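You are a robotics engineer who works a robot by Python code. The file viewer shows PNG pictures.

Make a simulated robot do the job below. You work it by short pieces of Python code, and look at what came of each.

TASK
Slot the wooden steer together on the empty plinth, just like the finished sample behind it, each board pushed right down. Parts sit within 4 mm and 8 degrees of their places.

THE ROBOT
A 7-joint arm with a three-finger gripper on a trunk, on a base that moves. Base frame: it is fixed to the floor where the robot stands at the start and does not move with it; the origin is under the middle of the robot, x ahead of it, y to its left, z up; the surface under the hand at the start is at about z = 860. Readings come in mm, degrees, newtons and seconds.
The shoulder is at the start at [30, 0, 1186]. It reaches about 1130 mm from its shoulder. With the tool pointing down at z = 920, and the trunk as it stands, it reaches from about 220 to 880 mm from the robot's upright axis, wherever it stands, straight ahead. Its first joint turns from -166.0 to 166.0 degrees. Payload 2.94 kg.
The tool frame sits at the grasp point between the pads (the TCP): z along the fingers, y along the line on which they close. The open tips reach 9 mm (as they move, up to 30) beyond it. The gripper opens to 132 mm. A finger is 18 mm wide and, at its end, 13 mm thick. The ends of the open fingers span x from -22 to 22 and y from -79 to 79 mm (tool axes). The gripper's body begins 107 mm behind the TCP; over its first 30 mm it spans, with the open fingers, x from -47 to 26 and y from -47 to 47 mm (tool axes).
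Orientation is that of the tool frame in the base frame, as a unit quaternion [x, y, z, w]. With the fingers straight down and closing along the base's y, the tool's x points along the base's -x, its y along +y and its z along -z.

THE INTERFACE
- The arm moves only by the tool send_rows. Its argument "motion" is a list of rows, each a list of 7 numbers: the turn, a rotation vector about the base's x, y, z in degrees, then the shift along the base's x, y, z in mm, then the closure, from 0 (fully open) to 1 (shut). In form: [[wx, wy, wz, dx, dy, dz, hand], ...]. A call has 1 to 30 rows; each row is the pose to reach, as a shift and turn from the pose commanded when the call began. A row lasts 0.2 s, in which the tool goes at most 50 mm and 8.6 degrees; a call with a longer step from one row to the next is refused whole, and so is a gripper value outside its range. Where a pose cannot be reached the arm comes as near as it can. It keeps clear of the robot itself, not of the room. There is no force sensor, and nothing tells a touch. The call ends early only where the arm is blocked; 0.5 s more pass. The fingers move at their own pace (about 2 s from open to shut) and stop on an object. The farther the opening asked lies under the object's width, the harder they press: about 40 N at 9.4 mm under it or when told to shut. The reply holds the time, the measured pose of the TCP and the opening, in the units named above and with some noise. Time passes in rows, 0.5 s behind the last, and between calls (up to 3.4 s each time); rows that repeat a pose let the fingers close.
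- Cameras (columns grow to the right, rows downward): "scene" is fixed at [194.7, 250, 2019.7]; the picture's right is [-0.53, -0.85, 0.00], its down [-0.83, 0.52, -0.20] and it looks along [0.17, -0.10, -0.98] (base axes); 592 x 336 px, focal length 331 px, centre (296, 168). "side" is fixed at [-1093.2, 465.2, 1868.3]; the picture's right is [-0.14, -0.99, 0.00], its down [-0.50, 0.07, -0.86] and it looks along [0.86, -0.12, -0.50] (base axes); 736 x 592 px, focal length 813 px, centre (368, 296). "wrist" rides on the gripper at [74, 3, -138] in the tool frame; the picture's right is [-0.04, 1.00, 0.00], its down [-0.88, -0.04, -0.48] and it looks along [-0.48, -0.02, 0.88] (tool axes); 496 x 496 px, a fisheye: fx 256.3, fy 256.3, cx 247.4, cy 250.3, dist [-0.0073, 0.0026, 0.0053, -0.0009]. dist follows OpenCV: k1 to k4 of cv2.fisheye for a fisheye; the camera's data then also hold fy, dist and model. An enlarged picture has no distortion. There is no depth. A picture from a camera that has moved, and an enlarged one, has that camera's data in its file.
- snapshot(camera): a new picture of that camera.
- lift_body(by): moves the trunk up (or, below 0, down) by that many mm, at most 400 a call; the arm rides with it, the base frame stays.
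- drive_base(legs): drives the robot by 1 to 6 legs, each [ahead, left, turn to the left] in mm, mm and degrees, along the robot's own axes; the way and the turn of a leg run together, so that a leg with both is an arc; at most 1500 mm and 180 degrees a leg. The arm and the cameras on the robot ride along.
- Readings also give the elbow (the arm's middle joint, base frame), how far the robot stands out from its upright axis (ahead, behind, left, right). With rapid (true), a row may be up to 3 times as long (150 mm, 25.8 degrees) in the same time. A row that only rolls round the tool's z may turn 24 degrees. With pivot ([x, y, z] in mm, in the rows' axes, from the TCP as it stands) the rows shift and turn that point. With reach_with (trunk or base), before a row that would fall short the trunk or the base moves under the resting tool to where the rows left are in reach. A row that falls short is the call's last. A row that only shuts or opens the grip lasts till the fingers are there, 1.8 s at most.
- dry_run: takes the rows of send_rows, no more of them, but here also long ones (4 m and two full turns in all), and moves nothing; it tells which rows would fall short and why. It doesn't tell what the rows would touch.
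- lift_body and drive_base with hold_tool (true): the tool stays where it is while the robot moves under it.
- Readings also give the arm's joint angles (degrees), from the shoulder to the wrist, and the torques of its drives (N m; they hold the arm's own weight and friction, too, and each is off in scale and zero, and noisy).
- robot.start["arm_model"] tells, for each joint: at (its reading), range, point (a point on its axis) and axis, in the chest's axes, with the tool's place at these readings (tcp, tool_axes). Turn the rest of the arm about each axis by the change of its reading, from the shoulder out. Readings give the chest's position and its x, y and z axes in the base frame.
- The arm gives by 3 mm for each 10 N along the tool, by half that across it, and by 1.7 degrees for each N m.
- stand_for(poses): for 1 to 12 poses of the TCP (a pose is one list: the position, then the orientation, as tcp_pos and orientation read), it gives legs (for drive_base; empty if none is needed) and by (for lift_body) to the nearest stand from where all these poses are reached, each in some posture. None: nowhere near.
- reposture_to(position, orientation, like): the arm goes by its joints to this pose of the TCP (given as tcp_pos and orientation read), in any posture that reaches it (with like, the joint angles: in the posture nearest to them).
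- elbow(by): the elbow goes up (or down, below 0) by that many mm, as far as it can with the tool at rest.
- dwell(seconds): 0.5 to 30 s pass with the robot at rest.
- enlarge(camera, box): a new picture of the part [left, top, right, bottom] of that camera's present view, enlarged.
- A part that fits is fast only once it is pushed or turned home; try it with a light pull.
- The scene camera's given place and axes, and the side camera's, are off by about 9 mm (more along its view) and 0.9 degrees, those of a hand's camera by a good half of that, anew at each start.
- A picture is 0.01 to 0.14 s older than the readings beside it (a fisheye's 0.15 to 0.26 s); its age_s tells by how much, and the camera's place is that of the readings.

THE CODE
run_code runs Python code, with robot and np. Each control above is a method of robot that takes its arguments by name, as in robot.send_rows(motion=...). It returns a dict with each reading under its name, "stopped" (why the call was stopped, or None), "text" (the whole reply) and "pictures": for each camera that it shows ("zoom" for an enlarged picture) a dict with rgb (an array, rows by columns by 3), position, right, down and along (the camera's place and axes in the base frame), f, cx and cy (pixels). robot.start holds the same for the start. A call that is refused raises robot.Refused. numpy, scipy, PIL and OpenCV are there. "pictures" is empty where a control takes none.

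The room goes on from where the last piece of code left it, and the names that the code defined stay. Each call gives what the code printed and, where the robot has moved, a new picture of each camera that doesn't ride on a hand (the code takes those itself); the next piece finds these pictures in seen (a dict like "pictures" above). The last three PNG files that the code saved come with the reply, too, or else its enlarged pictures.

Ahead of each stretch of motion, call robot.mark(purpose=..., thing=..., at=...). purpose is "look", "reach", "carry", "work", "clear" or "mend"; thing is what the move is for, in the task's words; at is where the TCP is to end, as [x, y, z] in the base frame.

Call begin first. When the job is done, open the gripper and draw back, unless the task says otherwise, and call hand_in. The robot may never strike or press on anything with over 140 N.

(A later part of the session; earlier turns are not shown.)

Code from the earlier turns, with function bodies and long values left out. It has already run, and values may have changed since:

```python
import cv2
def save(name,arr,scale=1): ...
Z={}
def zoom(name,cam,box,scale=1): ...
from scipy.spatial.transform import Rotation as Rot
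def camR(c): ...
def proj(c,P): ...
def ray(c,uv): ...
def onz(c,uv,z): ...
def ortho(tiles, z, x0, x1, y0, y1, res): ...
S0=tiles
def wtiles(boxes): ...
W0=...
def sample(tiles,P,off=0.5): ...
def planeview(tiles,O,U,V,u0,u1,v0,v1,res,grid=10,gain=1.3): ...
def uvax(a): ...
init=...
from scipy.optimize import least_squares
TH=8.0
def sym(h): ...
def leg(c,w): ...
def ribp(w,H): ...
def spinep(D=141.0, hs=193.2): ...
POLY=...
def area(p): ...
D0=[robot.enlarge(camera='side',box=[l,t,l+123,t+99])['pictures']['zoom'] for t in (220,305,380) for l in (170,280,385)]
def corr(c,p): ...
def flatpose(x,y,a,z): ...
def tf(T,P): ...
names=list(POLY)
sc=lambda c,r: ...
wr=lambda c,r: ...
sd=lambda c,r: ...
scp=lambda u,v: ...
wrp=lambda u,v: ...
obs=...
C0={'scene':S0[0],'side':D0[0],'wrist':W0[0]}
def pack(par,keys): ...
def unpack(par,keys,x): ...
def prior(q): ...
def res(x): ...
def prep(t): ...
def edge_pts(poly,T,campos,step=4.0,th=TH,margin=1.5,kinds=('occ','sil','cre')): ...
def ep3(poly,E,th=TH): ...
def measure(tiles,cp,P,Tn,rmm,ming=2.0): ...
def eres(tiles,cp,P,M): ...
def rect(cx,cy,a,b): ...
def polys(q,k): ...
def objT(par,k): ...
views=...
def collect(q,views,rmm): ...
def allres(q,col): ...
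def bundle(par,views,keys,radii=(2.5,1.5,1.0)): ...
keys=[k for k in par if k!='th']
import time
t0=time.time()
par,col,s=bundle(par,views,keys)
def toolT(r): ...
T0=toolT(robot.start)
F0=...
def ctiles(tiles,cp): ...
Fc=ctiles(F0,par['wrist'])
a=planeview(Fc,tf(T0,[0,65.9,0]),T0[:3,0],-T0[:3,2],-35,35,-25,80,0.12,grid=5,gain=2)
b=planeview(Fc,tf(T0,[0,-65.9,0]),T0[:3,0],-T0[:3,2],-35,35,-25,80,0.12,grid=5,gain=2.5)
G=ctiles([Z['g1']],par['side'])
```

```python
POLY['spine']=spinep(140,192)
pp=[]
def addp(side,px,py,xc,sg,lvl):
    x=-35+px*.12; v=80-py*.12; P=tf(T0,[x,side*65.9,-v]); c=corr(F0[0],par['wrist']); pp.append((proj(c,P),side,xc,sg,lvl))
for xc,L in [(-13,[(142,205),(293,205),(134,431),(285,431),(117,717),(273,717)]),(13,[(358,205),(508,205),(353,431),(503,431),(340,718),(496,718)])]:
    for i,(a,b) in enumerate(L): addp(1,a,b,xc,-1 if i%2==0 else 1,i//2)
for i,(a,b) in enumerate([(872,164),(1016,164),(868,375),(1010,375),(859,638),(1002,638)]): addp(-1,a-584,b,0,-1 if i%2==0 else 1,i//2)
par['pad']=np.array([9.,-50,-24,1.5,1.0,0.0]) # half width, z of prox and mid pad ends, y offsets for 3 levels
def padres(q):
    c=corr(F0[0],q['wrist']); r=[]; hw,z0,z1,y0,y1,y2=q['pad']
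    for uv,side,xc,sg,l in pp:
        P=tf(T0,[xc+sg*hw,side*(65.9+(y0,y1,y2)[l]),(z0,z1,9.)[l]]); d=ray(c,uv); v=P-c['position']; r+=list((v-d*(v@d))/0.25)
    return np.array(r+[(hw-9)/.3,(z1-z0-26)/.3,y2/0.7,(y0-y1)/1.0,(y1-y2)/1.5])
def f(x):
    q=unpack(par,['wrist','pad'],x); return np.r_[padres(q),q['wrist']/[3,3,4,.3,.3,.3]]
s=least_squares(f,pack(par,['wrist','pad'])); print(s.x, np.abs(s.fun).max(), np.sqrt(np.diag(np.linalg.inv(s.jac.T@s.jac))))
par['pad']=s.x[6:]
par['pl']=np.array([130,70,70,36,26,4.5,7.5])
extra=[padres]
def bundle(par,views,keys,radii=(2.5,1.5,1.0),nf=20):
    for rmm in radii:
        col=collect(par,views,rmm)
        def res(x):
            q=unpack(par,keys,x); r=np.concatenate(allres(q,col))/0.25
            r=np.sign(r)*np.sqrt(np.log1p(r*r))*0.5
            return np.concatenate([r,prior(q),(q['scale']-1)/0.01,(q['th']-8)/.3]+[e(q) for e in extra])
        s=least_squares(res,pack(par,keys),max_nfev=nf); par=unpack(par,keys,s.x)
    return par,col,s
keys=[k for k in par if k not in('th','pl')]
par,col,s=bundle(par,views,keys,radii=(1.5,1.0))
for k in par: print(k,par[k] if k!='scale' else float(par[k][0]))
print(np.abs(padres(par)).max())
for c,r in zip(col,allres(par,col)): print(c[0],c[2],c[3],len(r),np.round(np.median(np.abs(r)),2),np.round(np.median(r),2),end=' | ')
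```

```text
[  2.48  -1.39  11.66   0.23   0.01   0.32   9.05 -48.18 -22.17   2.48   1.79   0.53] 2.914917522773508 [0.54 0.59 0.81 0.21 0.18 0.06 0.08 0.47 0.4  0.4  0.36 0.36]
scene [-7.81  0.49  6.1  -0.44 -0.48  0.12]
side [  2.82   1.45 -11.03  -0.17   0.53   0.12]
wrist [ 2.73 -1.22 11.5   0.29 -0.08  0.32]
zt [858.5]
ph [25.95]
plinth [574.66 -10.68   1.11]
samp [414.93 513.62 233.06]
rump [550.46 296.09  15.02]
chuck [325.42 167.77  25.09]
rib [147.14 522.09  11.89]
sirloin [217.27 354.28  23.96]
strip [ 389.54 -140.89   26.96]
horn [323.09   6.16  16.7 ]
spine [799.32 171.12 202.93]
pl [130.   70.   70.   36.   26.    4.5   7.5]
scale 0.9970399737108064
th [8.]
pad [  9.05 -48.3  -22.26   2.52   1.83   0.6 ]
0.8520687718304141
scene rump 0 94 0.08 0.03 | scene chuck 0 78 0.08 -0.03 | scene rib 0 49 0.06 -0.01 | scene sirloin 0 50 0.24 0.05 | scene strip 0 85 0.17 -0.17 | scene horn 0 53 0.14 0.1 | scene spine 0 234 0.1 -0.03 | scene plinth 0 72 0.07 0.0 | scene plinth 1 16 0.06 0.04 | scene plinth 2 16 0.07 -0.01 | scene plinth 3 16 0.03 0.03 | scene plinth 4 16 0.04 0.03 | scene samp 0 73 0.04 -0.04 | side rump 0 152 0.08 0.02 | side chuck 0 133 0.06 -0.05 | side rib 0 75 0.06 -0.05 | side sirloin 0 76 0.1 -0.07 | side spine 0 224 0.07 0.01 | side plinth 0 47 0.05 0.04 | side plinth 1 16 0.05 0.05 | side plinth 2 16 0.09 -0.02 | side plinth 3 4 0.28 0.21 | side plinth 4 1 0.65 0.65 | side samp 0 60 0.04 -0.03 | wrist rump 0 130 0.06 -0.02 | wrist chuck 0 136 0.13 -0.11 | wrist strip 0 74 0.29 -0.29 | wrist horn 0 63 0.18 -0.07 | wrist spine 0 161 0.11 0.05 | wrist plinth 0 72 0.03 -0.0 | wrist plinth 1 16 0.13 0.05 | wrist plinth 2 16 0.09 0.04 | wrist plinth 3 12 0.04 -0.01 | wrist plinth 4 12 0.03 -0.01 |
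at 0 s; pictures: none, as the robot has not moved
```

```python
cs=corr(robot.start['pictures']['scene'],par['scene']); cd=corr(robot.start['pictures']['side'],par['side']); cw=corr(robot.start['pictures']['wrist'],par['wrist'])
g2=corr(Z['g2'],par['scene'])
print('room corner floor',onz(g2,np.array([375,107])/2.2,0), onz(g2,np.array([130,398])/2.2,0),onz(g2,np.array([443,140])/2.2,0))
print('wrist: floor pts',[onz(cw,np.array(p)/2,0) for p in [(293,548),(430,503),(80,125),(215,440)]])
print('side: floor pts',[onz(cd,p,0) for p in [(640,345),(735,405),(160,535),(410,480)]])
def tri(L):
    A=np.zeros((3,3)); b=np.zeros(3)
    for c,uv in L:
        d=ray(c,np.array(uv,float)); M=np.eye(3)-np.outer(d,d); A+=M; b+=M@c['position']
    return np.linalg.solve(A,b)
print('table corners',[onz(cs,p,859) for p in [(261,17),(390,108),(58,240)]])
print('mast base',tri([(cs,(352,283)),(cd,(433,410))]))
print('sill corner',tri([(cs,(193,86)),(cd,(318,211))]))
Ts=objT(par,'samp'); print(Ts)
for s_,v_,h in [(-122,60,206),(-122,-60,206),(-173,0,135),(114,0,140)]: print(tf(Ts,[s_,v_,h-14]))
save('a.png',cd['rgb']*1.0,1.6); save('b.png',cs['rgb']*1.0,2)
```

```text
room corner floor [1252.01 -793.63    0.  ] [1126.44 -446.39    0.  ] [1190.61 -827.42    0.  ]
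wrist: floor pts [array([1229.07, -783.25,    0.  ]), array([1090.18, -327.21,    0.  ]), array([ -203.86, -1289.27,     0.  ]), array([ 850.57, -953.65,    0.  ])]
side: floor pts [array([ 1495.77, -1059.77,     0.  ]), array([ 1067.85, -1237.16,     0.  ]), array([724.93, 825.68,   0.  ]), array([850.18,  31.42,   0.  ])]
table corners [array([974.21, -54.88, 859.  ]), array([ 400.38, -264.14,  859.  ]), array([613.64, 971.85, 859.  ])]
mast base [-11.64 194.22 984.65]
sill corner [ 773.9   306.72 1016.02]
[[ -0.8   -0.6    0.   414.93]
 [  0.6   -0.8    0.   513.62]
 [  0.     0.     1.   884.45]
 [  0.     0.     0.     1.  ]]
[ 476.39  392.34 1076.45]
[ 548.5   488.26 1076.45]
[ 553.21  409.65 1005.45]
[ 323.82  582.13 1010.45]
at 0 s; pictures: a.png, b.png
```

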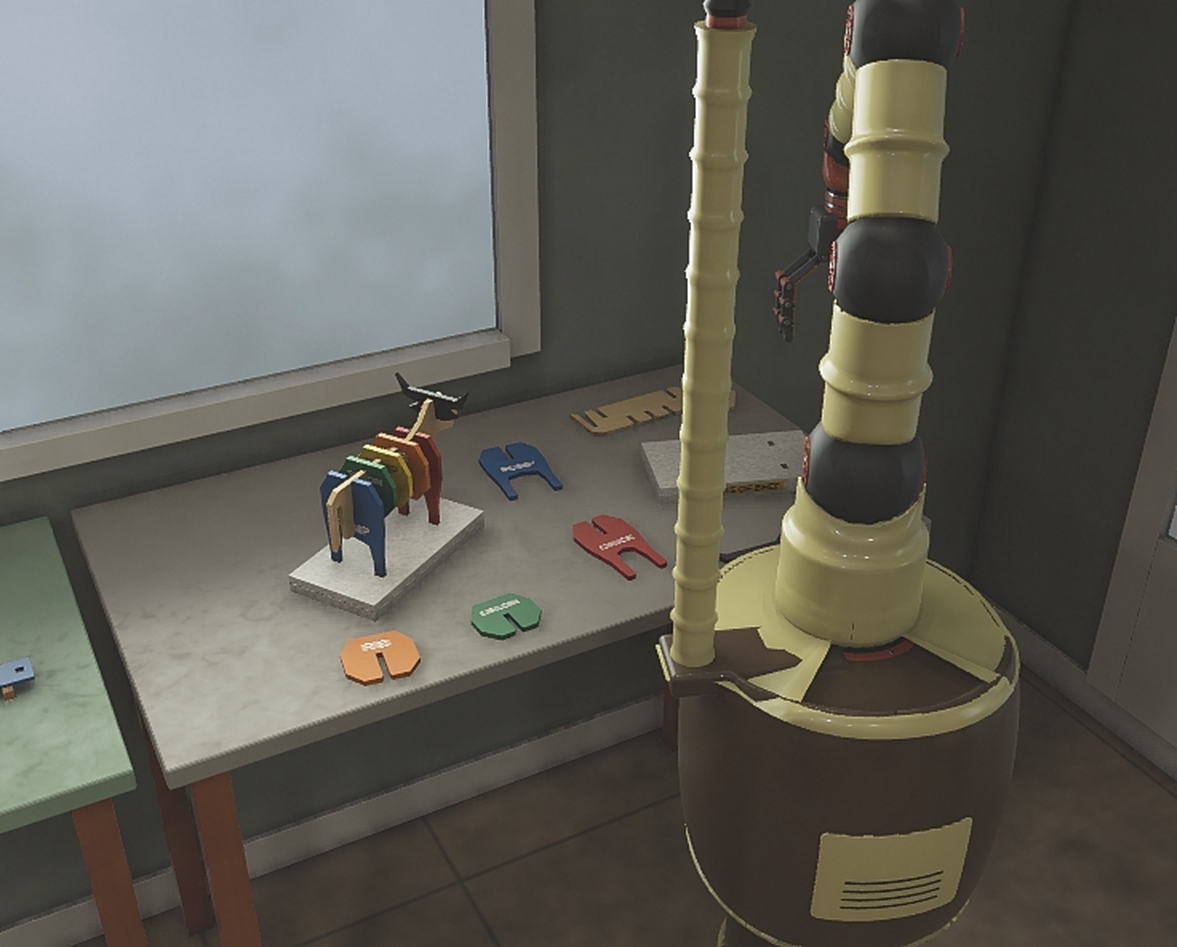

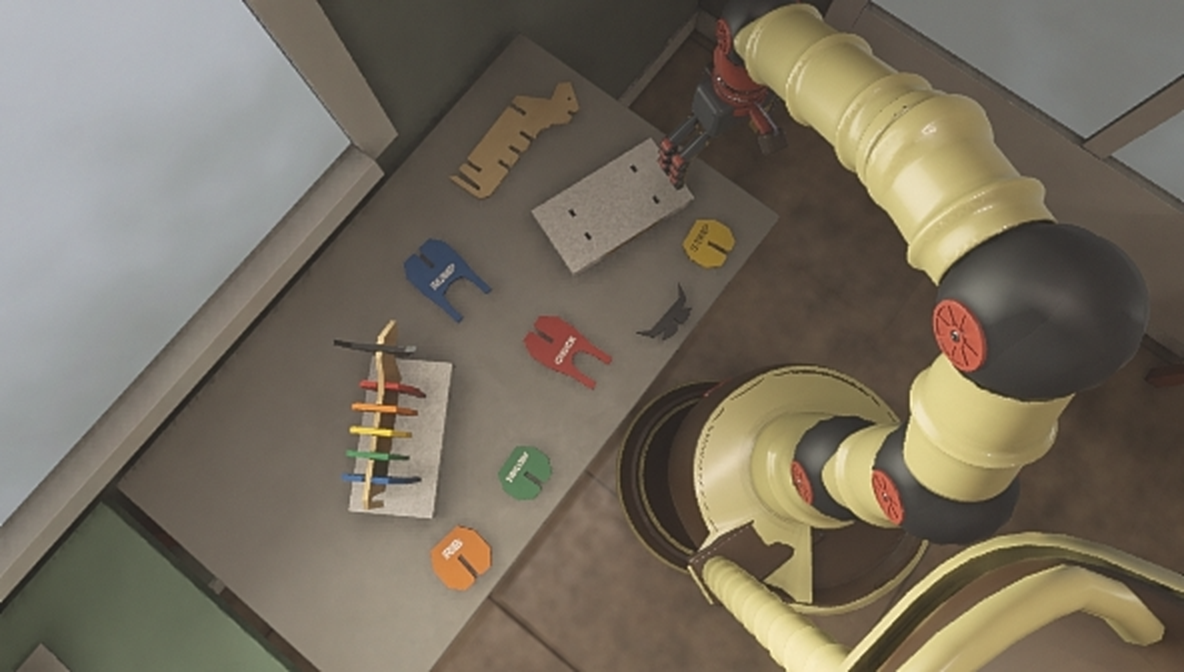

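```python
AM=robot.start['arm_model']; AT=np.array(AM['at']); RNG=np.array(AM['range']); APT=np.array(AM['point']); AAX=np.array(AM['axis']); AAX=AAX/np.linalg.norm(AAX,axis=1,keepdims=True)
M0=np.eye(4); M0[:3,:3]=Rot.from_matrix(np.array(AM['tool_axes']).T).as_matrix(); M0[:3,3]=AM['tcp']
def chestT(r):
    T=np.eye(4); T[:3,:3]=Rot.from_matrix(np.array(r['chest axes']).T).as_matrix(); T[:3,3]=r['chest position']; return T
def standT(x,y,h,dz=0):
    T=np.eye(4); T[:3,:3]=Rot.from_euler('z',h,degrees=True).as_matrix(); T[:3,3]=[x+5,y,1183+dz]; return T
def fk(q,C,full=False):
    T=C.copy(); pts=[]; axs=[]
    for i in range(7):
        pts.append(T[:3,:3]@APT[i]+T[:3,3]); axs.append(T[:3,:3]@AAX[i])
        R=Rot.from_rotvec(AAX[i]*np.radians(q[i]-AT[i])).as_matrix(); E=np.eye(4); E[:3,:3]=R; E[:3,3]=APT[i]-R@APT[i]; T=T@E
    T=T@M0
    return (T,np.array(pts),np.array(axs)) if full else T
def ikstep(T,q,C,n=30,center=0.0):
    q=np.array(q,float)
    for it in range(n):
        F,p,a=fk(q,C,True); e=np.r_[T[:3,3]-F[:3,3],300*Rot.from_matrix(T[:3,:3]@F[:3,:3].T).as_rotvec()]
        J=np.vstack([np.cross(a,F[:3,3]-p).T,300*a.T]); Jp=J.T@np.linalg.inv(J@J.T+25*np.eye(6)); dq=np.degrees(Jp@e)
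        if center:
            u=(q-RNG.mean(1))/(np.ptp(RNG,axis=1)/2); dq+=(np.eye(7)-Jp@J)@(-center*u**5)
        m=np.abs(dq).max(); q=np.clip(q+dq*min(1,15/max(m,1e-9)),RNG[:,0],RNG[:,1])
        if np.linalg.norm(e)<0.05 and (not center or m<0.05): break
    F=fk(q,C); e=np.r_[T[:3,3]-F[:3,3],300*Rot.from_matrix(T[:3,:3]@F[:3,:3].T).as_rotvec()]
    return q,np.linalg.norm(e)
def mk(p,x,z):
    x=np.asarray(x,float); z=np.asarray(z,float); z=z/np.linalg.norm(z); x=x-z*(x@z); x/=np.linalg.norm(x)
    T=np.eye(4); T[:3,:3]=np.c_[x,np.cross(z,x),z]; T[:3,3]=p; return T
def sols(T,C):
    out=[]; az=-np.degrees(np.arctan2(*((np.linalg.inv(C)@T@[0,0,-268,1])[[1,0]])))
    for q5 in(-100,0,100):
        for q6 in(-70,70):
            for q7 in(-130,0,130):
                q,e=ikstep(T,[az,20,30,90,q5,q6,q7],C,40,center=15); q,e=ikstep(T,q,C,10)
                if e<1 and not any(np.abs(q-o)[4:].max()<40 for o in out): out.append(q)
    return out
DN=np.array([0,0,-1.]); UP=-DN
Tp=objT(par,'plinth'); PU,PV=Tp[:3,0],Tp[:3,1]
def pickT(k,u,v,sg=1,h=22):
    T=objT(par,k); return mk(tf(T,[u,v,h-4]),sg*T[:3,1],DN)
KP={'chuck pick':pickT('chuck',0,105),'rump pick':pickT('rump',0,105),
 'chuck place':mk(tf(Tp,[-70+18,0,91]),UP,-PU),'rump place':mk(tf(Tp,[70+18,0,91]),UP,-PU),
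 'spine pick+':mk(tf(objT(par,'spine'),[-80,39,20]),objT(par,'spine')[:3,0],DN),'spine pick-':mk(tf(objT(par,'spine'),[-80,39,20]),-objT(par,'spine')[:3,0],DN),
 'spine place+':mk(tf(Tp,[-10,-20,93]),PU,PV),'spine place-':mk(tf(Tp,[-10,-20,93]),-PU,PV),
 'horn pick':pickT('horn',0,60),'horn place':mk(tf(Tp,[-122+12,0,196]),UP,-PU)}
for st in [(0,0,0,0),(0,-150,0,0)]:
    print(st); C=standT(*st)
    for k,T in KP.items(): print('  ',k,[np.round(q).astype(int).tolist() for q in sols(T,C)])
```

```text
(0, 0, 0, 0)
   chuck pick []
   rump pick [[-28, 45, 18, 72, 0, 46, -168]]
   chuck place [[22, 32, 66, 49, -110, -102, -150], [22, 53, 20, 86, 68, 98, 20]]
   rump place [[34, 48, 43, 54, -120, -109, -150], [34, 62, 11, 78, 59, 106, 25]]
   spine pick+ [[-6, 51, 23, 49, 0, 56, 73]]
   spine pick- [[-6, 53, 19, 52, 0, 56, -107]]
   spine place+ [[1, 6, 78, 102, -2, -95, -90]]
   spine place- [[1, 6, 77, 102, -2, -95, 90]]
   horn pick [[-4, 4, 41, 120, 0, 15, 167]]
   horn place [[17, 18, 64, 62, -105, -101, -145], [17, 39, 21, 95, 73, 98, 25]]
(0, -150, 0, 0)
   chuck pick [[-43, 25, 27, 99, 0, 29, -162]]
   rump pick [[-37, 58, 12, 53, 0, 57, -158]]
   chuck place [[8, 25, 75, 50, -98, -95, -150], [8, 47, 27, 88, 81, 93, 17]]
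   rump place [[21, 32, 66, 49, -109, -102, -149], [21, 53, 20, 86, 69, 98, 20]]
   spine pick+ [[-17, 58, 18, 43, 0, 61, 84]]
   spine pick- [[-17, 60, 15, 46, 0, 60, -96]]
   spine place+ [[-29, 10, 73, 99, 28, -92, -89], [-29, 12, 71, 101, -152, 92, 91]]
   spine place- [[-29, 8, 75, 98, -152, 91, -90], [-29, 10, 73, 99, 28, -92, 91]]
   horn pick [[-26, 7, 41, 114, 0, 19, -170]]
   horn place [[2, 11, 72, 61, -92, -92, -144], [2, 34, 28, 94, 87, 91, 24]]
at 0 s; pictures: none, as the robot has not moved
```

```python
e_dir=np.array([974.2-400.4,-54.9+264.1,0]); e_dir/=np.linalg.norm(e_dir); e_in=np.array([-e_dir[1],e_dir[0],0]); print(e_dir,e_in)
EP=np.array([400.4,-264.1,863])+e_dir*70
KP.update({'rib pick':pickT('rib',0,41,-1),'sir pick':pickT('sirloin',0,36,-1),'strip pick':pickT('strip',0,38,-1),
 'lay':mk(EP+e_in*18+[0,0,18],e_in,DN),'pinch+':mk(EP-e_in*35,e_dir,e_in),'pinch-':mk(EP-e_in*35,-e_dir,e_in),
 'ins+':mk(tf(Tp,[0,0,160]),PV,DN),'ins-':mk(tf(Tp,[0,0,160]),-PV,DN)})
C=standT(0,-185,45)
for k,T in KP.items(): print('  ',k,[np.round(q).astype(int).tolist() for q in sols(T,C)])
def q4(T): return Rot.from_matrix(T[:3,:3]).as_quat()
print(robot.stand_for(poses=[list(map(float,np.r_[KP[k][:3,3],q4(KP[k])])) for k in ['chuck pick','rump pick','chuck place','rump place','spine pick+','spine place+','horn pick','horn place','rib pick','pinch-','ins-']])['text'])
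```

```text
[0.94 0.34 0.  ] [-0.34  0.94  0.  ]
   chuck pick [[1, 27, 27, 96, 0, 30, -161]]
   rump pick [[7, 61, 11, 49, 0, 59, -157]]
   chuck place [[51, 25, 75, 48, -96, -94, -149], [51, 47, 28, 87, 83, 92, 18]]
   rump place [[65, 32, 67, 48, -108, -101, -149], [65, 53, 21, 85, 70, 97, 20]]
   spine pick+ [[27, 62, 15, 40, 0, 63, 85]]
   spine pick- [[27, 63, 12, 43, 0, 62, -95]]
   spine place+ [[14, 11, 71, 98, 30, -91, -90], [14, 20, 60, 105, -150, 94, 93]]
   spine place- [[14, 9, 74, 96, -150, 89, -90], [14, 11, 71, 98, 30, -91, 90]]
   horn pick [[17, 10, 38, 113, 0, 19, -168]]
   horn place [[45, 12, 72, 59, -91, -91, -143], [45, 34, 28, 93, 89, 90, 25]]
   rib pick [[-32, 42, 30, 59, 0, 50, 65]]
   sir pick [[-22, 24, 37, 83, 0, 36, 43]]
   strip pick [[39, 7, 42, 111, 0, 20, -20]]
   lay [[52, 6, 48, 101, 0, 25, 63]]
   pinch+ [[78, 75, 10, 70, -141, -110, -74], [78, 76, 7, 72, 39, 109, 105]]
   pinch- [[78, 76, 8, 71, -141, -109, 105], [78, 76, 8, 71, 39, 109, -75]]
   ins+ [[29, 17, 20, 94, 0, 49, -165]]
   ins- [[29, 14, 27, 89, 0, 50, 15]]
legs: [[75.0, -75.0, 0.0]]
by: 0.0
at 0 s; pictures: scene, side
```

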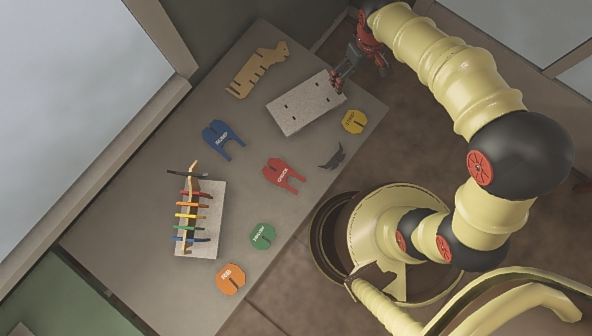

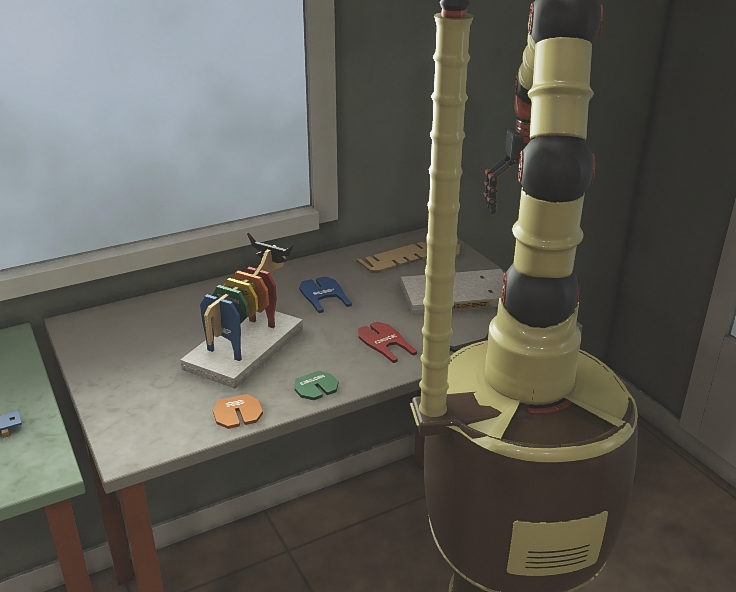

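```python
a=zoom('a','side',[260,165,383,264],1.5); b=zoom('b','scene',[140,50,238,106],2); c=zoom('c','scene',[335,30,433,86],2)
```

```text
a (592, 736, 3) 4863.1 646.1 783.4
b (336, 592, 3) 1986.7 938.0 708.0
c (336, 592, 3) 1986.7 -232.0 828.0
at 0 s; pictures: a.png, b.png, c.png
```

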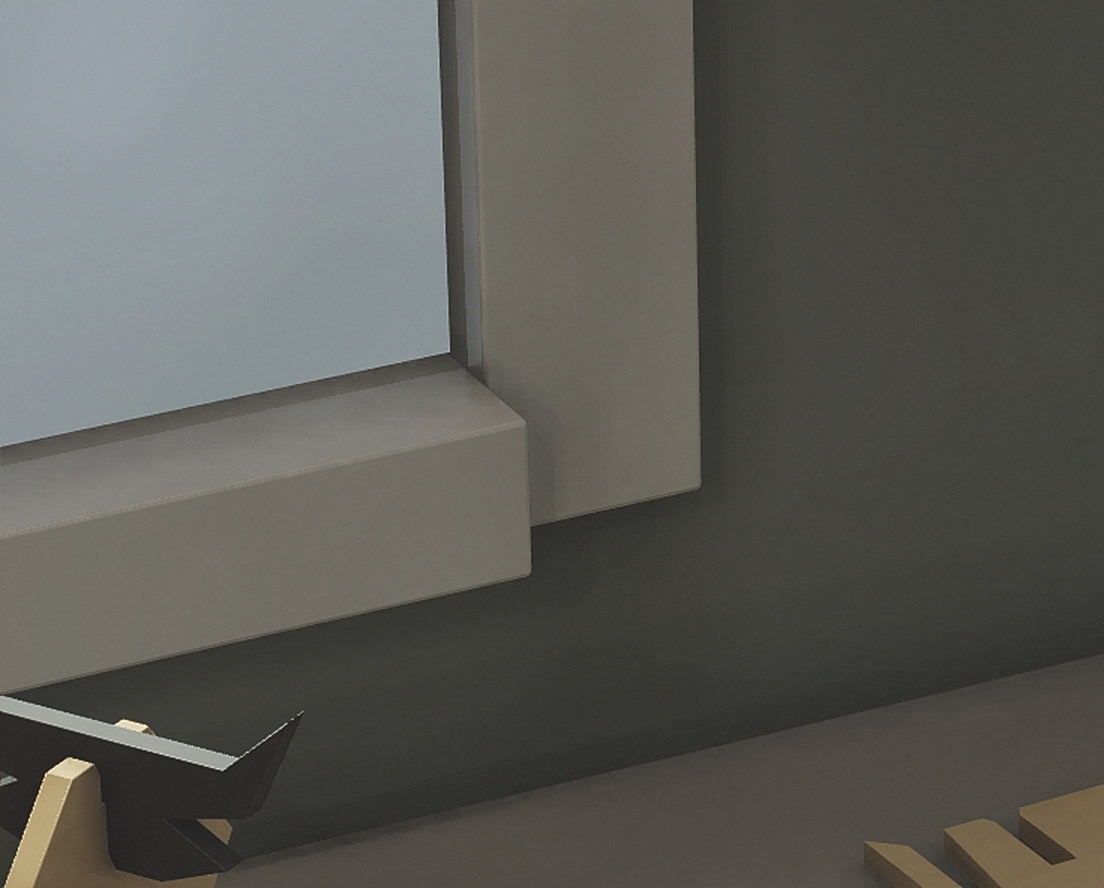

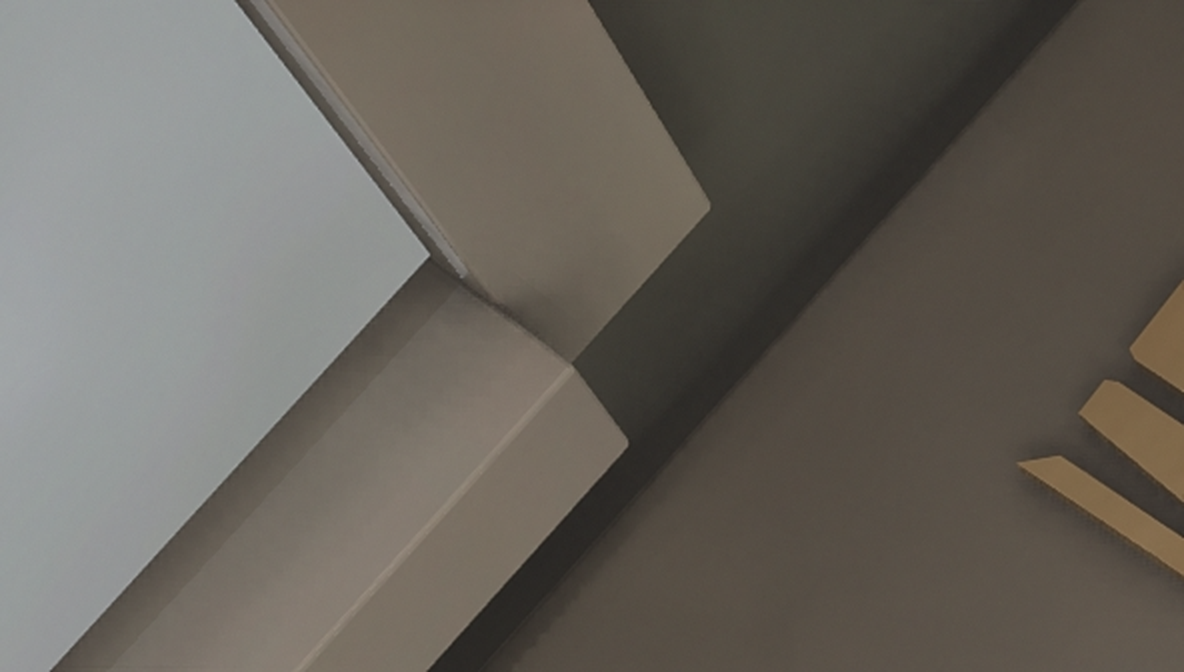

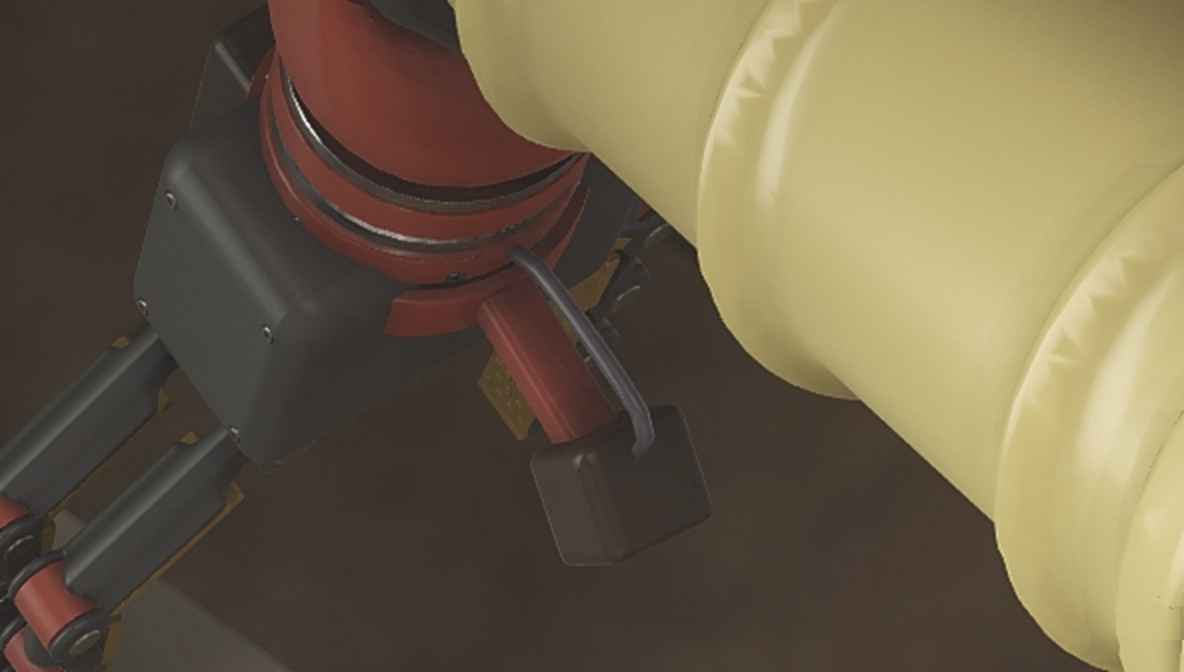

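```python
ca=corr(Z['a'],par['side']); cb=corr(Z['b'],par['scene']); cc=corr(Z['c'],par['scene'])
nT=np.array([e_dir[0],e_dir[1],0])
for pa,pb in [((526,422),(573,365)),((531,575),(629,443)),((701,487),(711,207))]:
    P=tri([(ca,np.array(pa)/1.5),(cb,np.array(pb)/2)]); print(P,P@nT)
def onplane(c,uv,O,N):
    d=ray(c,np.asarray(uv,float)); t=((np.asarray(O)-c['position'])@N)/(d@N); return c['position']+d*t
Ti=np.linalg.inv(T0)
for p,y in [((535,455),17),((590,455),17),((615,560),17),((565,562),17),((680,407),-12),((710,512),-12),((215,42),15)]:
    print(p,tf(Ti,onplane(cc,np.array(p)/2,tf(T0,[0,y,0]),T0[:3,1])))
print('rump tcp n',KP['rump pick'][:3,3]@nT)
LOG=[]
def show(r):
    LOG.append({k:v for k,v in r.items() if k!='pictures'})
    print('stopped:',r['stopped'],'| t',r.get('clock'),'tcp',r.get('tcp_pos'),'q',r.get('orientation'),'gap',r.get('finger_gap'),'\n   joints',r.get('joint angles'),'tau',r.get('joint torques'),'base',r.get('robot x, y, heading'),'chest',r.get('chest position'))
robot.mark(purpose='reach',thing='CHUCK board',at=[426,73,1138])
r=robot.drive_base(legs=[[-72.6,-175.4,45]]); show(r); print(r['text'])
```

```text
[810.66 308.04 997.31] 867.1371318966017
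[809.83 308.16 949.11] 866.399241807658
[861.09 252.69 949.88] 895.5569885503967
(535, 455) [  65.48   17.   -160.12]
(590, 455) [  76.4   17.  -177.7]
(615, 560) [  92.05   17.   -161.21]
(565, 562) [  82.54   17.   -144.09]
(680, 407) [  72.51  -12.   -161.2 ]
(710, 512) [  89.72  -12.   -146.55]
(215, 42) [ -46.03   15.   -149.87]
rump tcp n 723.1771988558997
stopped: None | t 2.5 tcp [429.5, 63.5, 1137.1] q [-0.371, 0.929, -0.001, -0.001] gap 131.8 
   joints [14.7, -2.3, 20.9, 105.9, 0.0, 55.3, -14.7] tau [1.06, -14.83, -12.56, -8.81, -0.01, 0.07, 0.04] base [-5.4, -188.4, 43.6] chest [-0.5, -182.3, 1185.0]
clock: 2.5
tcp_pos: [429.5, 63.5, 1137.1]
orientation: [-0.371, 0.929, -0.001, -0.001]
finger_gap: 131.8
joint angles: [14.7, -2.3, 20.9, 105.9, 0.0, 55.3, -14.7]
joint torques: [1.06, -14.83, -12.56, -8.81, -0.01, 0.07, 0.04]
elbow: [110.8, -117.2, 1608.4]
trunk travel left (down, up): [-250.0, 290.0]
robot x, y, heading: [-5.4, -188.4, 43.6]
stands out: [544.0, 273.0, 289.0, 270.0]
chest position: [-0.5, -182.3, 1185.0]
chest axes: [[0.7246, 0.6891, -0.0034], [-0.6892, 0.7246, -0.0008], [0.0019, 0.0029, 1.0]]
at 3 s; pictures: scene, side
```

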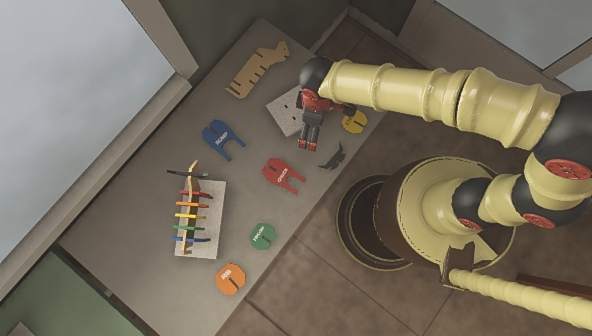

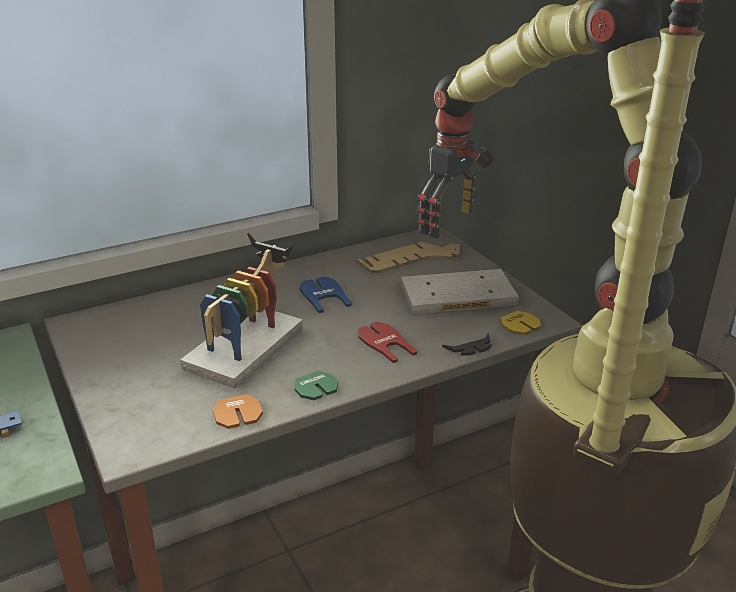

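```python
r1=r
for i in range(4):
    s_=robot.snapshot(camera='wrist'); p=s_['pictures']['wrist']; print(p['position'],np.round(p['along'],4).tolist(),np.round(p['right'],4).tolist(),[k for k in s_ if k!='pictures'])
print(s_['text'])
save('a.png',p['rgb'],1.6)
d=robot.dry_run(motion=[[0,0,0,0,0,-20,0]]); print(d['text']); print(d.keys())
```

```text
[ 375.3   15.9 1275.3] [0.3579, 0.3118, -0.8801] [-0.6576, 0.7535, -0.0005] ['stopped', 'text', 'taken']
[ 375.3   15.9 1275.3] [0.3579, 0.3118, -0.8801] [-0.6576, 0.7535, -0.0005] ['stopped', 'text', 'taken']
[ 375.3   15.9 1275.3] [0.3579, 0.3118, -0.8801] [-0.6576, 0.7535, -0.0005] ['stopped', 'text', 'taken']
[ 375.3   15.9 1275.3] [0.3579, 0.3118, -0.8801] [-0.6576, 0.7535, -0.0005] ['stopped', 'text', 'taken']
taken
every row is in reach
dict_keys(['stopped', 'text', 'every row is in reach', 'pictures'])
at 3 s; pictures: scene, side, a.png
```

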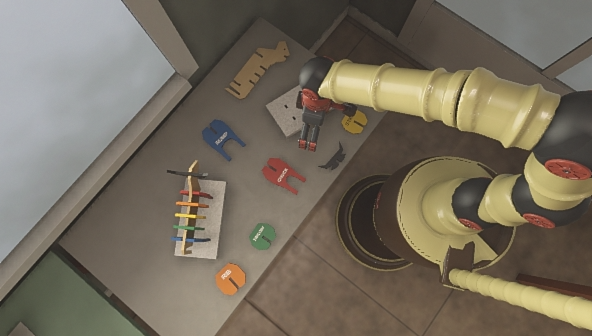

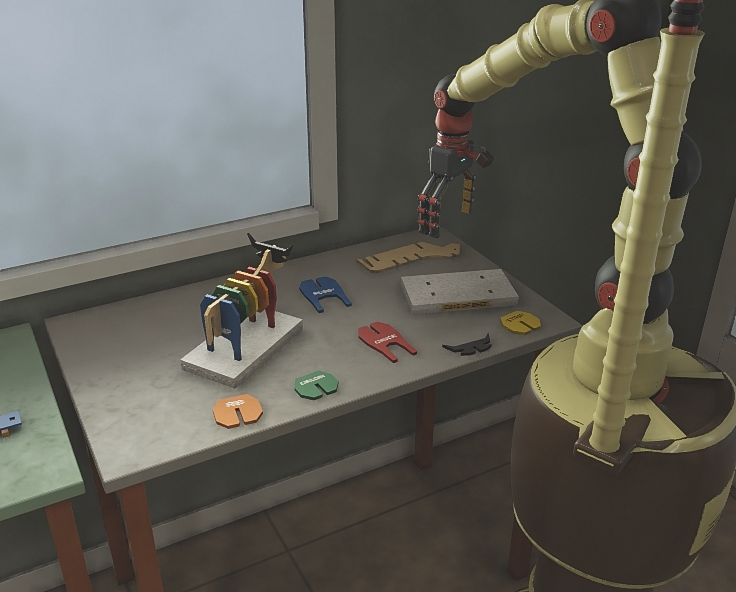

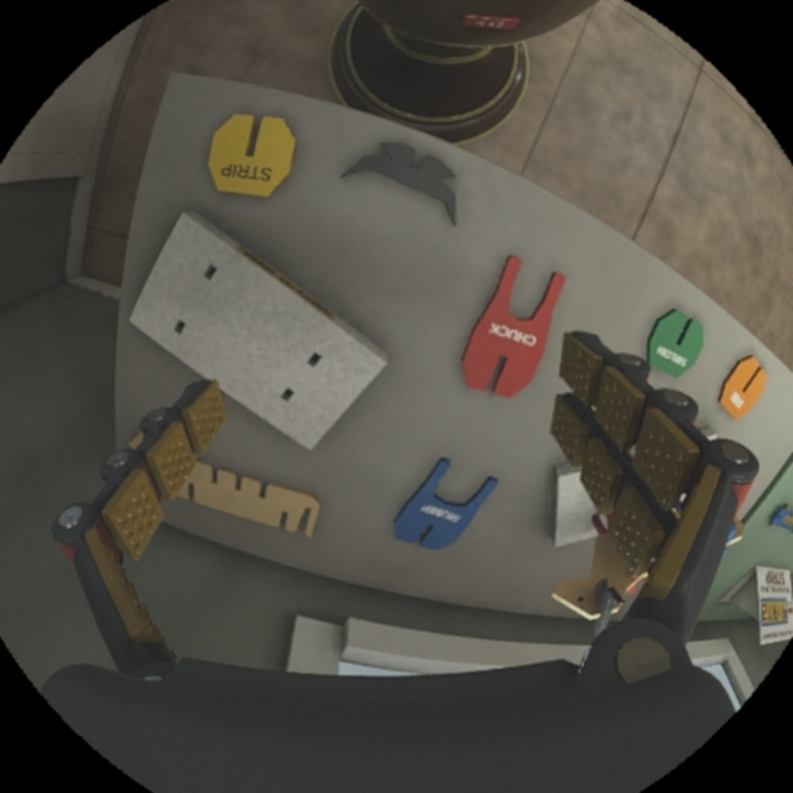

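```python
def cover(cam,P,size=None,c=None,pad=5):
    """enlarged tiles of a camera that cover the 3D points P"""
    if c is None: c=robot.snapshot(camera=cam)['pictures'][cam]
    h,w=c['rgb'].shape[:2]; bw,bh=size or {'wrist':(83,83),'scene':(98,56),'side':(123,99)}[cam]
    uv=proj(corr(c,par[cam]),P); uv=uv[(uv[:,0]>3)&(uv[:,0]<w-3)&(uv[:,1]>3)&(uv[:,1]<h-3)]
    if cam=='wrist': uv=uv[np.hypot(uv[:,0]-247,uv[:,1]-250)<255]
    tiles=[]; Pall=np.asarray(P)
    while len(uv) and len(tiles)<30:
        top=uv[:,1].min(); band=uv[uv[:,1]<=top+bh-2*pad]; left=band[:,0].min(); sel=band[band[:,0]<=left+bw-2*pad]
        m=(sel.min(0)+sel.max(0))/2; l=int(np.clip(m[0]-bw/2,0,w-bw)); t=int(np.clip(m[1]-bh/2,0,h-bh))
        tiles.append(robot.enlarge(camera=cam,box=[l,t,l+bw,t+bh])['pictures']['zoom'])
        uv=uv[~((uv[:,1]<=top+bh-2*pad)&(uv[:,0]<=left+bw-2*pad))]
    return tiles
def outline(k,T=None,q=None):
    q=q or par; T=objT(q,k) if T is None else T; P=[]
    for po in polys(q,k):
        for i in range(len(po)):
            for s in(0,.33,.66): P.append(np.r_[po[i]+(po[(i+1)%len(po)]-po[i])*s,0])
    return tf(T,np.array(P))
def wshift(c,p):
    """move a camera by a world-frame shift p[:3] and turn p[3:] about its own place"""
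    d=dict(c); R=Rot.from_rotvec(np.radians(p[3:6])).as_matrix()@camR(c); d['position']=c['position']+p[:3]; d['right'],d['down'],d['along']=R.T; return d
def locate(tiles,ks,cam='wrist',radii=(5,2.5,1.2,0.8),q=None,sig=(3,.5)):
    """camera correction (camera frame) that fits the world model"""
    q=dict(q or par); base=q[cam].copy()
    for rmm in radii:
        col=collect(q,[(cam,tiles,ks)],rmm)
        def res(x):
            q[cam]=x; r=np.concatenate(allres(q,col))/max(0.25,rmm/6)
            return np.r_[np.sign(r)*np.sqrt(np.log1p(r*r))*.5,(x-base)/np.repeat(sig,3)]
        s=least_squares(res,q[cam]); q[cam]=s.x
    r=np.concatenate(allres(q,col)); c1=corr(tiles[0],s.x); c0=corr(tiles[0],base)
    print('locate',s.x,'n',len(r),'med',np.round(np.median(np.abs(r)),3),'world shift',c1['position']-c0['position'],'turn',np.degrees(Rot.from_matrix(camR(c1)@camR(c0).T).as_rotvec()))
    return s.x
ks=['rump','chuck','strip','horn','plinth','sirloin','rib','spine']
W1=cover('wrist',np.vstack([outline(k) for k in ks])); print(len(W1))
x1=locate(W1,ks)
z=robot.enlarge(camera='wrist',box=[430,335,496,410])['pictures']['zoom']; save('a.png',z['rgb'][::-1,::-1],1.3)
D1=cover('side',np.vstack([outline(k) for k in ['plinth','spine','strip','horn']])); print(len(D1)); locate(D1,['plinth','spine','strip','horn'],'side',radii=(2,1))
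```

```text
18
locate [ 1.95 -3.59  9.85  0.25 -0.05  0.25] n 880 med 0.107 world shift [-1.64 -2.47  0.33] turn [ 0.03 -0.04  0.07]
2
locate [  2.73   0.74 -11.88  -0.19   0.53   0.12] n 589 med 0.068 world shift [-0.37  0.14  1.04] turn [-0.    0.02 -0.  ]
at 3 s; pictures: a.png
```

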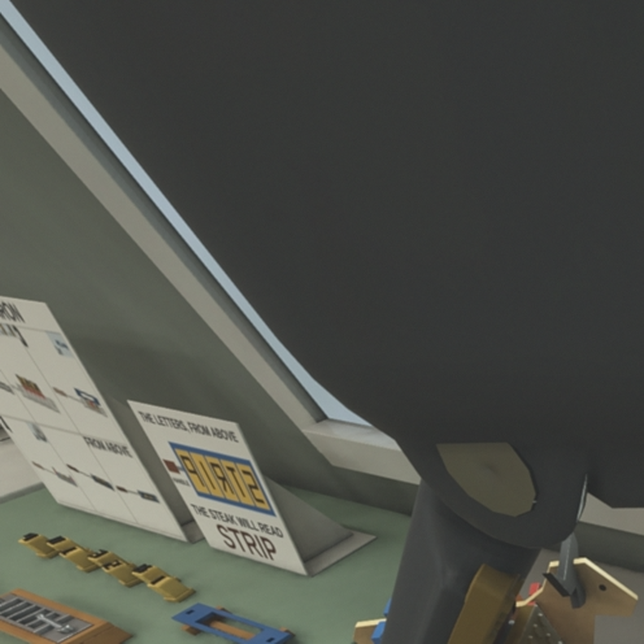

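```python
def tip(g): return -29+np.sqrt(59.3**2-(g/2-20.5)**2)
def clo(g): return float(np.clip(1-g/131.8,0,1))
ST={'cmd':toolT(r1),'g':0.0,'r':r1}
def rotv(A,B): return Rot.from_matrix(B[:3,:3]@A[:3,:3].T).as_rotvec()
def interp(A,B,s,sr=None,rv=None):
    T=np.eye(4); rv=rotv(A,B) if rv is None else rv
    T[:3,:3]=Rot.from_rotvec(rv*(s if sr is None else sr)).as_matrix()@A[:3,:3]; T[:3,3]=A[:3,3]+(B[:3,3]-A[:3,3])*s; return T
def sh(T,d):
    T=T.copy(); T[:3,3]=T[:3,3]+np.asarray(d,float); return T
def seg(A,B,g0,g1,v=40,w=8.0,n=None,rv=None):
    rv=rotv(A,B) if rv is None else rv
    n=n or max(1,int(np.ceil(max(np.linalg.norm(B[:3,3]-A[:3,3])/v,np.degrees(np.linalg.norm(rv))/w))))
    return [(interp(A,B,(i+1)/n,rv=rv),g0+(g1-g0)*(i+1)/n) for i in range(n)]
def rows(path,A=None):
    A=ST['cmd'] if A is None else A
    return [[*map(float,np.degrees(rotv(A,T))),*map(float,T[:3,3]-A[:3,3]),float(np.clip(g,0,1))] for T,g in path]
def run(path,quiet=False):
    for i in range(0,len(path),30):
        p=path[i:i+30]; r=robot.send_rows(motion=rows(p)); ST['cmd']=p[-1][0]; ST['g']=p[-1][1]; ST['r']=r
        F=toolT(r); e=F[:3,3]-ST['cmd'][:3,3]
        if not quiet or r['stopped']: show(r); print('   err',e,'rot',np.degrees(rotv(ST['cmd'],F)))
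        if r['stopped'] or np.linalg.norm(e)>25: print(r['text']); break
    return r
def dry(path):
    for i in range(0,len(path),30):
        print('dry:',robot.dry_run(motion=rows(path[:i+30] if len(path)<=30 else path[:i+30][::-1][::int(np.ceil(len(path[:i+30])/30))][::-1]))['text'])
ZT=858.8
G=pickT('chuck',0,105); G[2,3]=ZT+tip(84.6)+0.5
H=sh(G,[0,0,35])
A=ST['cmd']; rv=rotv(A,H); print(np.degrees(rv))
path=seg(A,H,0,clo(102))
dry(path)
robot.mark(purpose='reach',thing='CHUCK board',at=list(map(float,G[:3,3])))
r=run(path); print(r['text']); print(r['pictures'].keys())
save('a.png',robot.snapshot(camera='wrist')['pictures']['wrist']['rgb'],1.6)
```

```text
[  0.12   0.2  161.55]
dry: every row is in reach
stopped: None | t 8.6 tcp [418.2, 210.0, 924.6] q [0.976, 0.218, -0.001, 0.002] gap 102.1 
   joints [0.5, 19.5, 30.5, 94.9, -0.2, 35.1, -162.0] tau [0.76, -21.72, -14.42, -6.62, -0.18, 0.22, -0.05] base [-5.4, -188.2, 43.5] chest [0.5, -180.9, 1185.2]
   err [-2.32 -2.29  4.15] rot [-0.25  0.06  0.1 ]
clock: 8.6
tcp_pos: [418.2, 210.0, 924.6]
orientation: [0.976, 0.218, -0.001, 0.002]
finger_gap: 102.1
joint angles: [0.5, 19.5, 30.5, 94.9, -0.2, 35.1, -162.0]
joint torques: [0.76, -21.72, -14.42, -6.62, -0.18, 0.22, -0.05]
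elbow: [216.8, 20.9, 1509.2]
joints allow a turn about the tool's z of: [330.0, -10.0]
trunk travel left (down, up): [-250.0, 290.0]
robot x, y, heading: [-5.4, -188.2, 43.5]
stands out: [672.0, 273.0, 289.0, 270.0]
chest position: [0.5, -180.9, 1185.2]
chest axes: [[0.725, 0.6887, -0.0048], [-0.6888, 0.725, -0.0009], [0.0029, 0.0039, 1.0]]
dict_keys([])
at 9 s; pictures: scene, side, a.png
```

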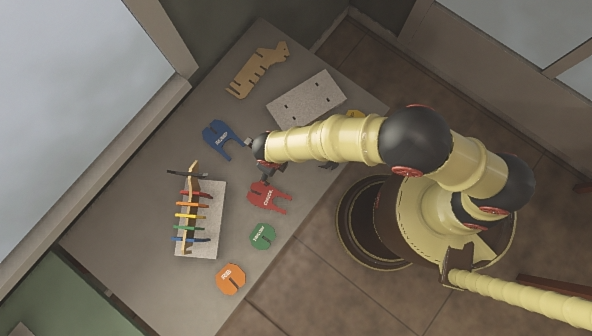

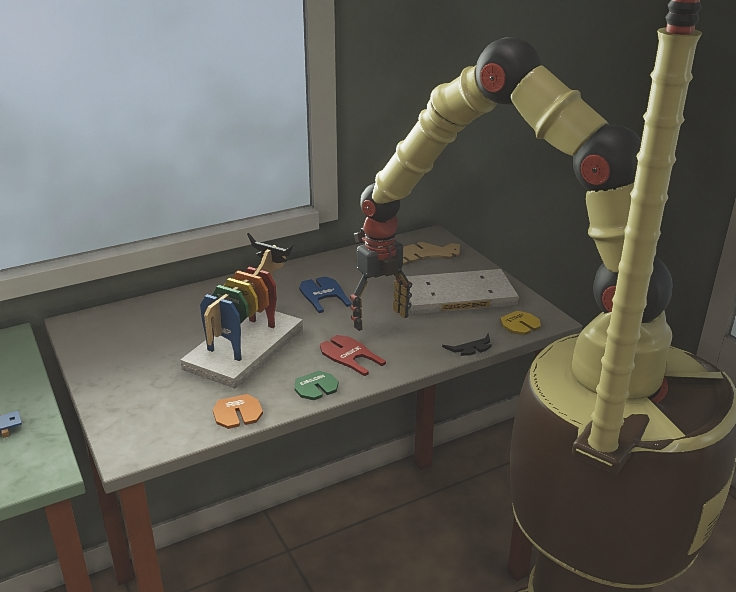

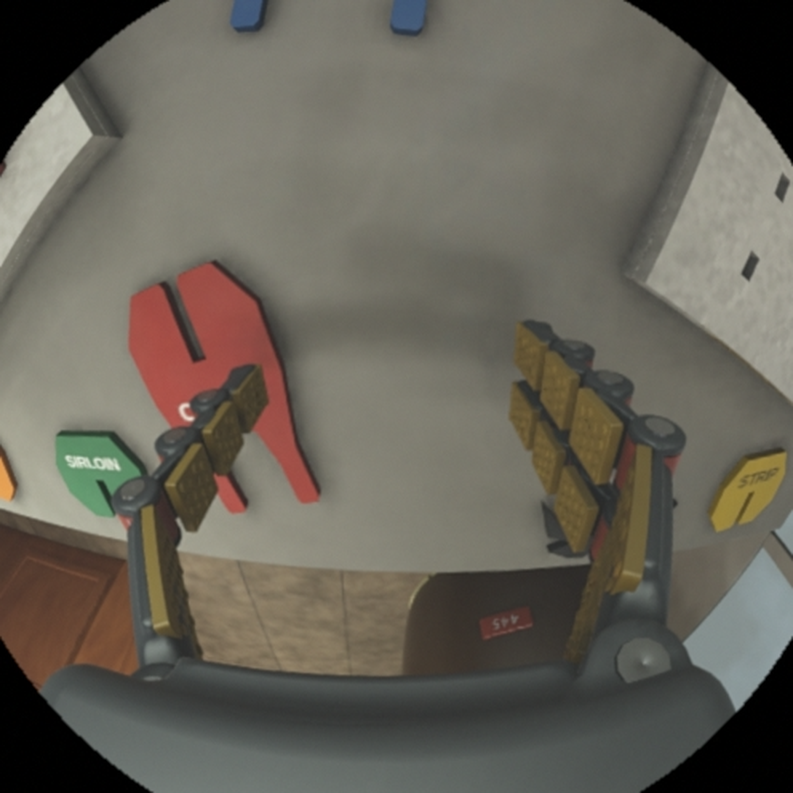

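```python
allk=names+['plinth','samp']
S1=[robot.enlarge(camera='scene',box=[l,t,l+98,t+56])['pictures']['zoom'] for t in (110,155,200,245) for l in (150,235)]
o=ortho(ctiles(S1,par['scene']),867,100,750,100,650,0.6); save('a.png',o*1.0)
D2=[robot.enlarge(camera='side',box=[300,290,423,389])['pictures']['zoom']]; save('b.png',D2[0]['rgb'])
```

```text
at 9 s; pictures: a.png, b.png
```

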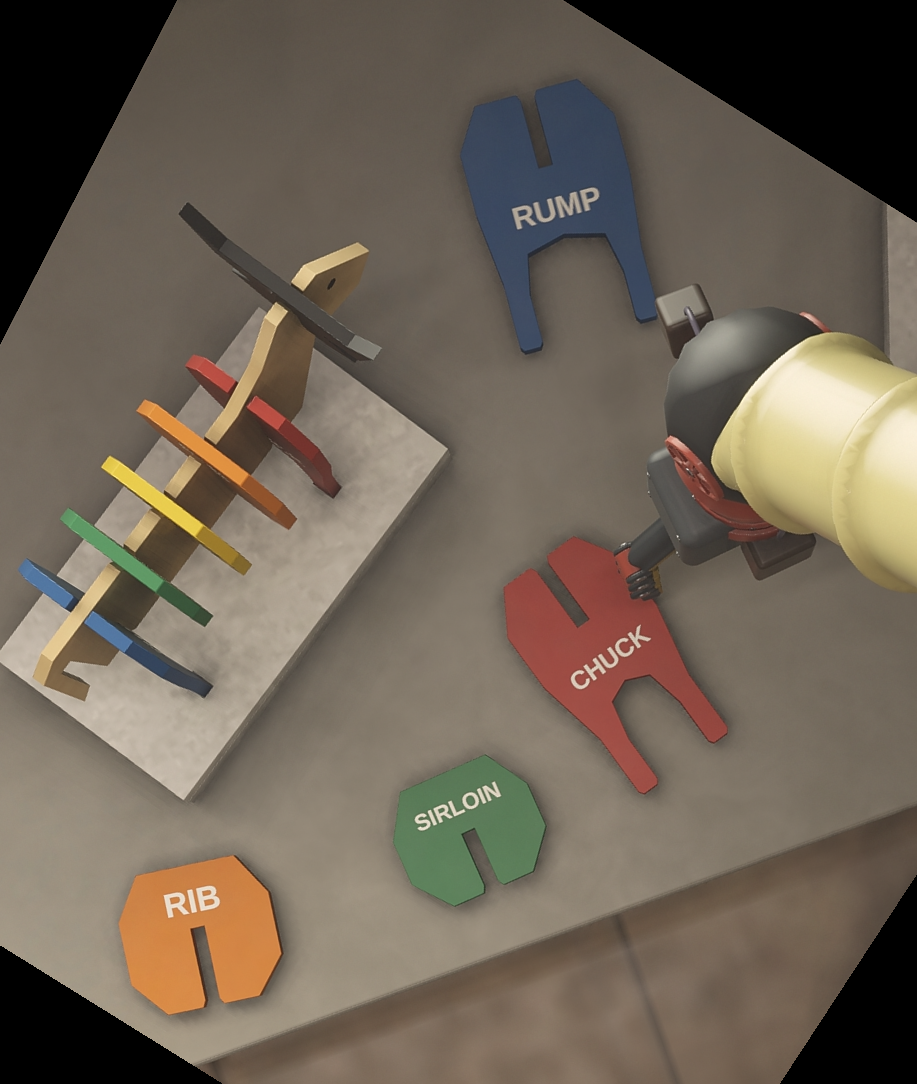

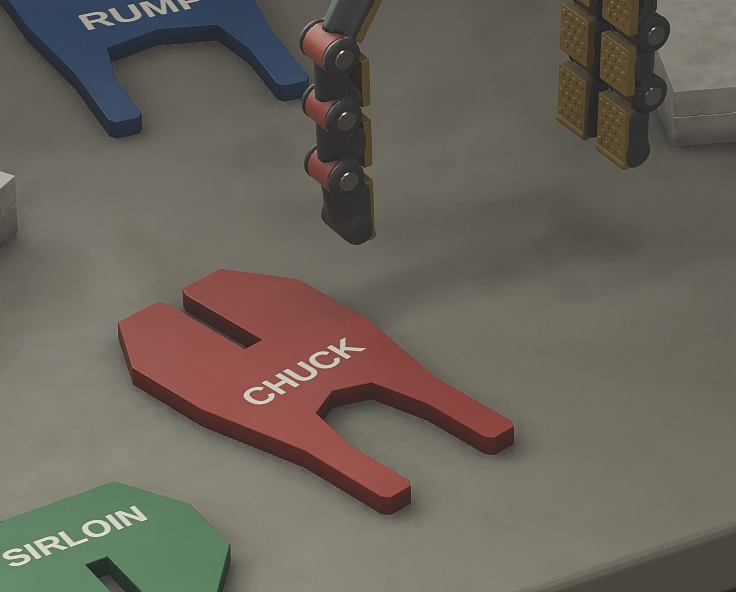

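```python
def fitobj(k,views,radii=(3,1.5,0.8)):
    q=dict(par)
    for rmm in radii:
        col=collect(q,[(c,t,[k]) for c,t in views],rmm)
        def res(x):
            q[k]=x; r=np.concatenate(allres(q,col))/max(0.25,rmm/6); return np.sign(r)*np.sqrt(np.log1p(r*r))
        q[k]=least_squares(res,q[k]).x
    print(k,q[k],'moved',q[k]-par[k],[np.round(np.median(np.abs(r)),2) for r in allres(q,col)]); return q[k]
par['chuck']=np.array([292.2,239,36.]); par['chuck']=fitobj('chuck',[('scene',S1),('side',D2)])
for k in ['rump','sirloin','rib','samp']: fitobj(k,[('scene',S1)])
r2=ST['r']
ks=['chuck','plinth','sirloin','strip','rump','samp']
W2=cover('wrist',np.vstack([outline(k) for k in ks])); print(len(W2))
x2=locate(W2,ks,radii=(8,4,2,1,0.8),sig=(6,1))
def camT(c):
    T=np.eye(4); T[:3,:3]=camR(c); T[:3,3]=c['position']; return T
MN=np.linalg.inv(T0)@camT(W0[0]); print(MN)
for r_,W in[(r1,W1),(r2,W2)]:
    print(np.linalg.inv(toolT(r_))@camT(W[0])-MN)
print(fk(r2['joint angles'],chestT(r2))[:3,3]-r2['tcp_pos'],fk(r1['joint angles'],chestT(r1))[:3,3]-r1['tcp_pos'],fk(AT,chestT(robot.start))[:3,3]-T0[:3,3])
```

```text
chuck [292.46 239.01  36.19] moved [0.26 0.01 0.19] [np.float64(0.1), np.float64(0.07)]
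rump [550.5  296.11  15.01] moved [ 0.04  0.02 -0.01] [np.float64(0.08)]
sirloin [217.29 354.35  23.94] moved [ 0.02  0.08 -0.02] [np.float64(0.17)]
rib [147.09 521.98  12.  ] moved [-0.04 -0.11  0.11] [np.float64(0.06)]
samp [414.91 513.6  233.05] moved [-0.02 -0.01 -0.02] [np.float64(0.05)]
15
locate [ 0.41 -3.02 13.58  0.07 -0.06  0.22] n 350 med 0.098 world shift [-0.35  2.35 -2.71] turn [-0.06  0.21  0.1 ]
[[  -0.04   -0.88   -0.48   74.  ]
 [   1.     -0.04   -0.02    3.7 ]
 [   0.     -0.48    0.88 -138.1 ]
 [   0.      0.      0.      1.  ]]
[[-0.    0.   -0.   -1.56]
 [-0.   -0.    0.   -1.02]
 [-0.   -0.   -0.    0.08]
 [ 0.    0.    0.    0.  ]]
[[-0.   -0.    0.    0.82]
 [-0.   -0.    0.    1.09]
 [-0.    0.    0.    0.4 ]
 [ 0.    0.    0.    0.  ]]
[-0.71 -2.75  1.7 ] [-2.46 -2.91  3.54] [-4.35  0.49  3.75]
at 9 s; pictures: 149_zoom.png, 150_zoom.png, 151_zoom.png
```

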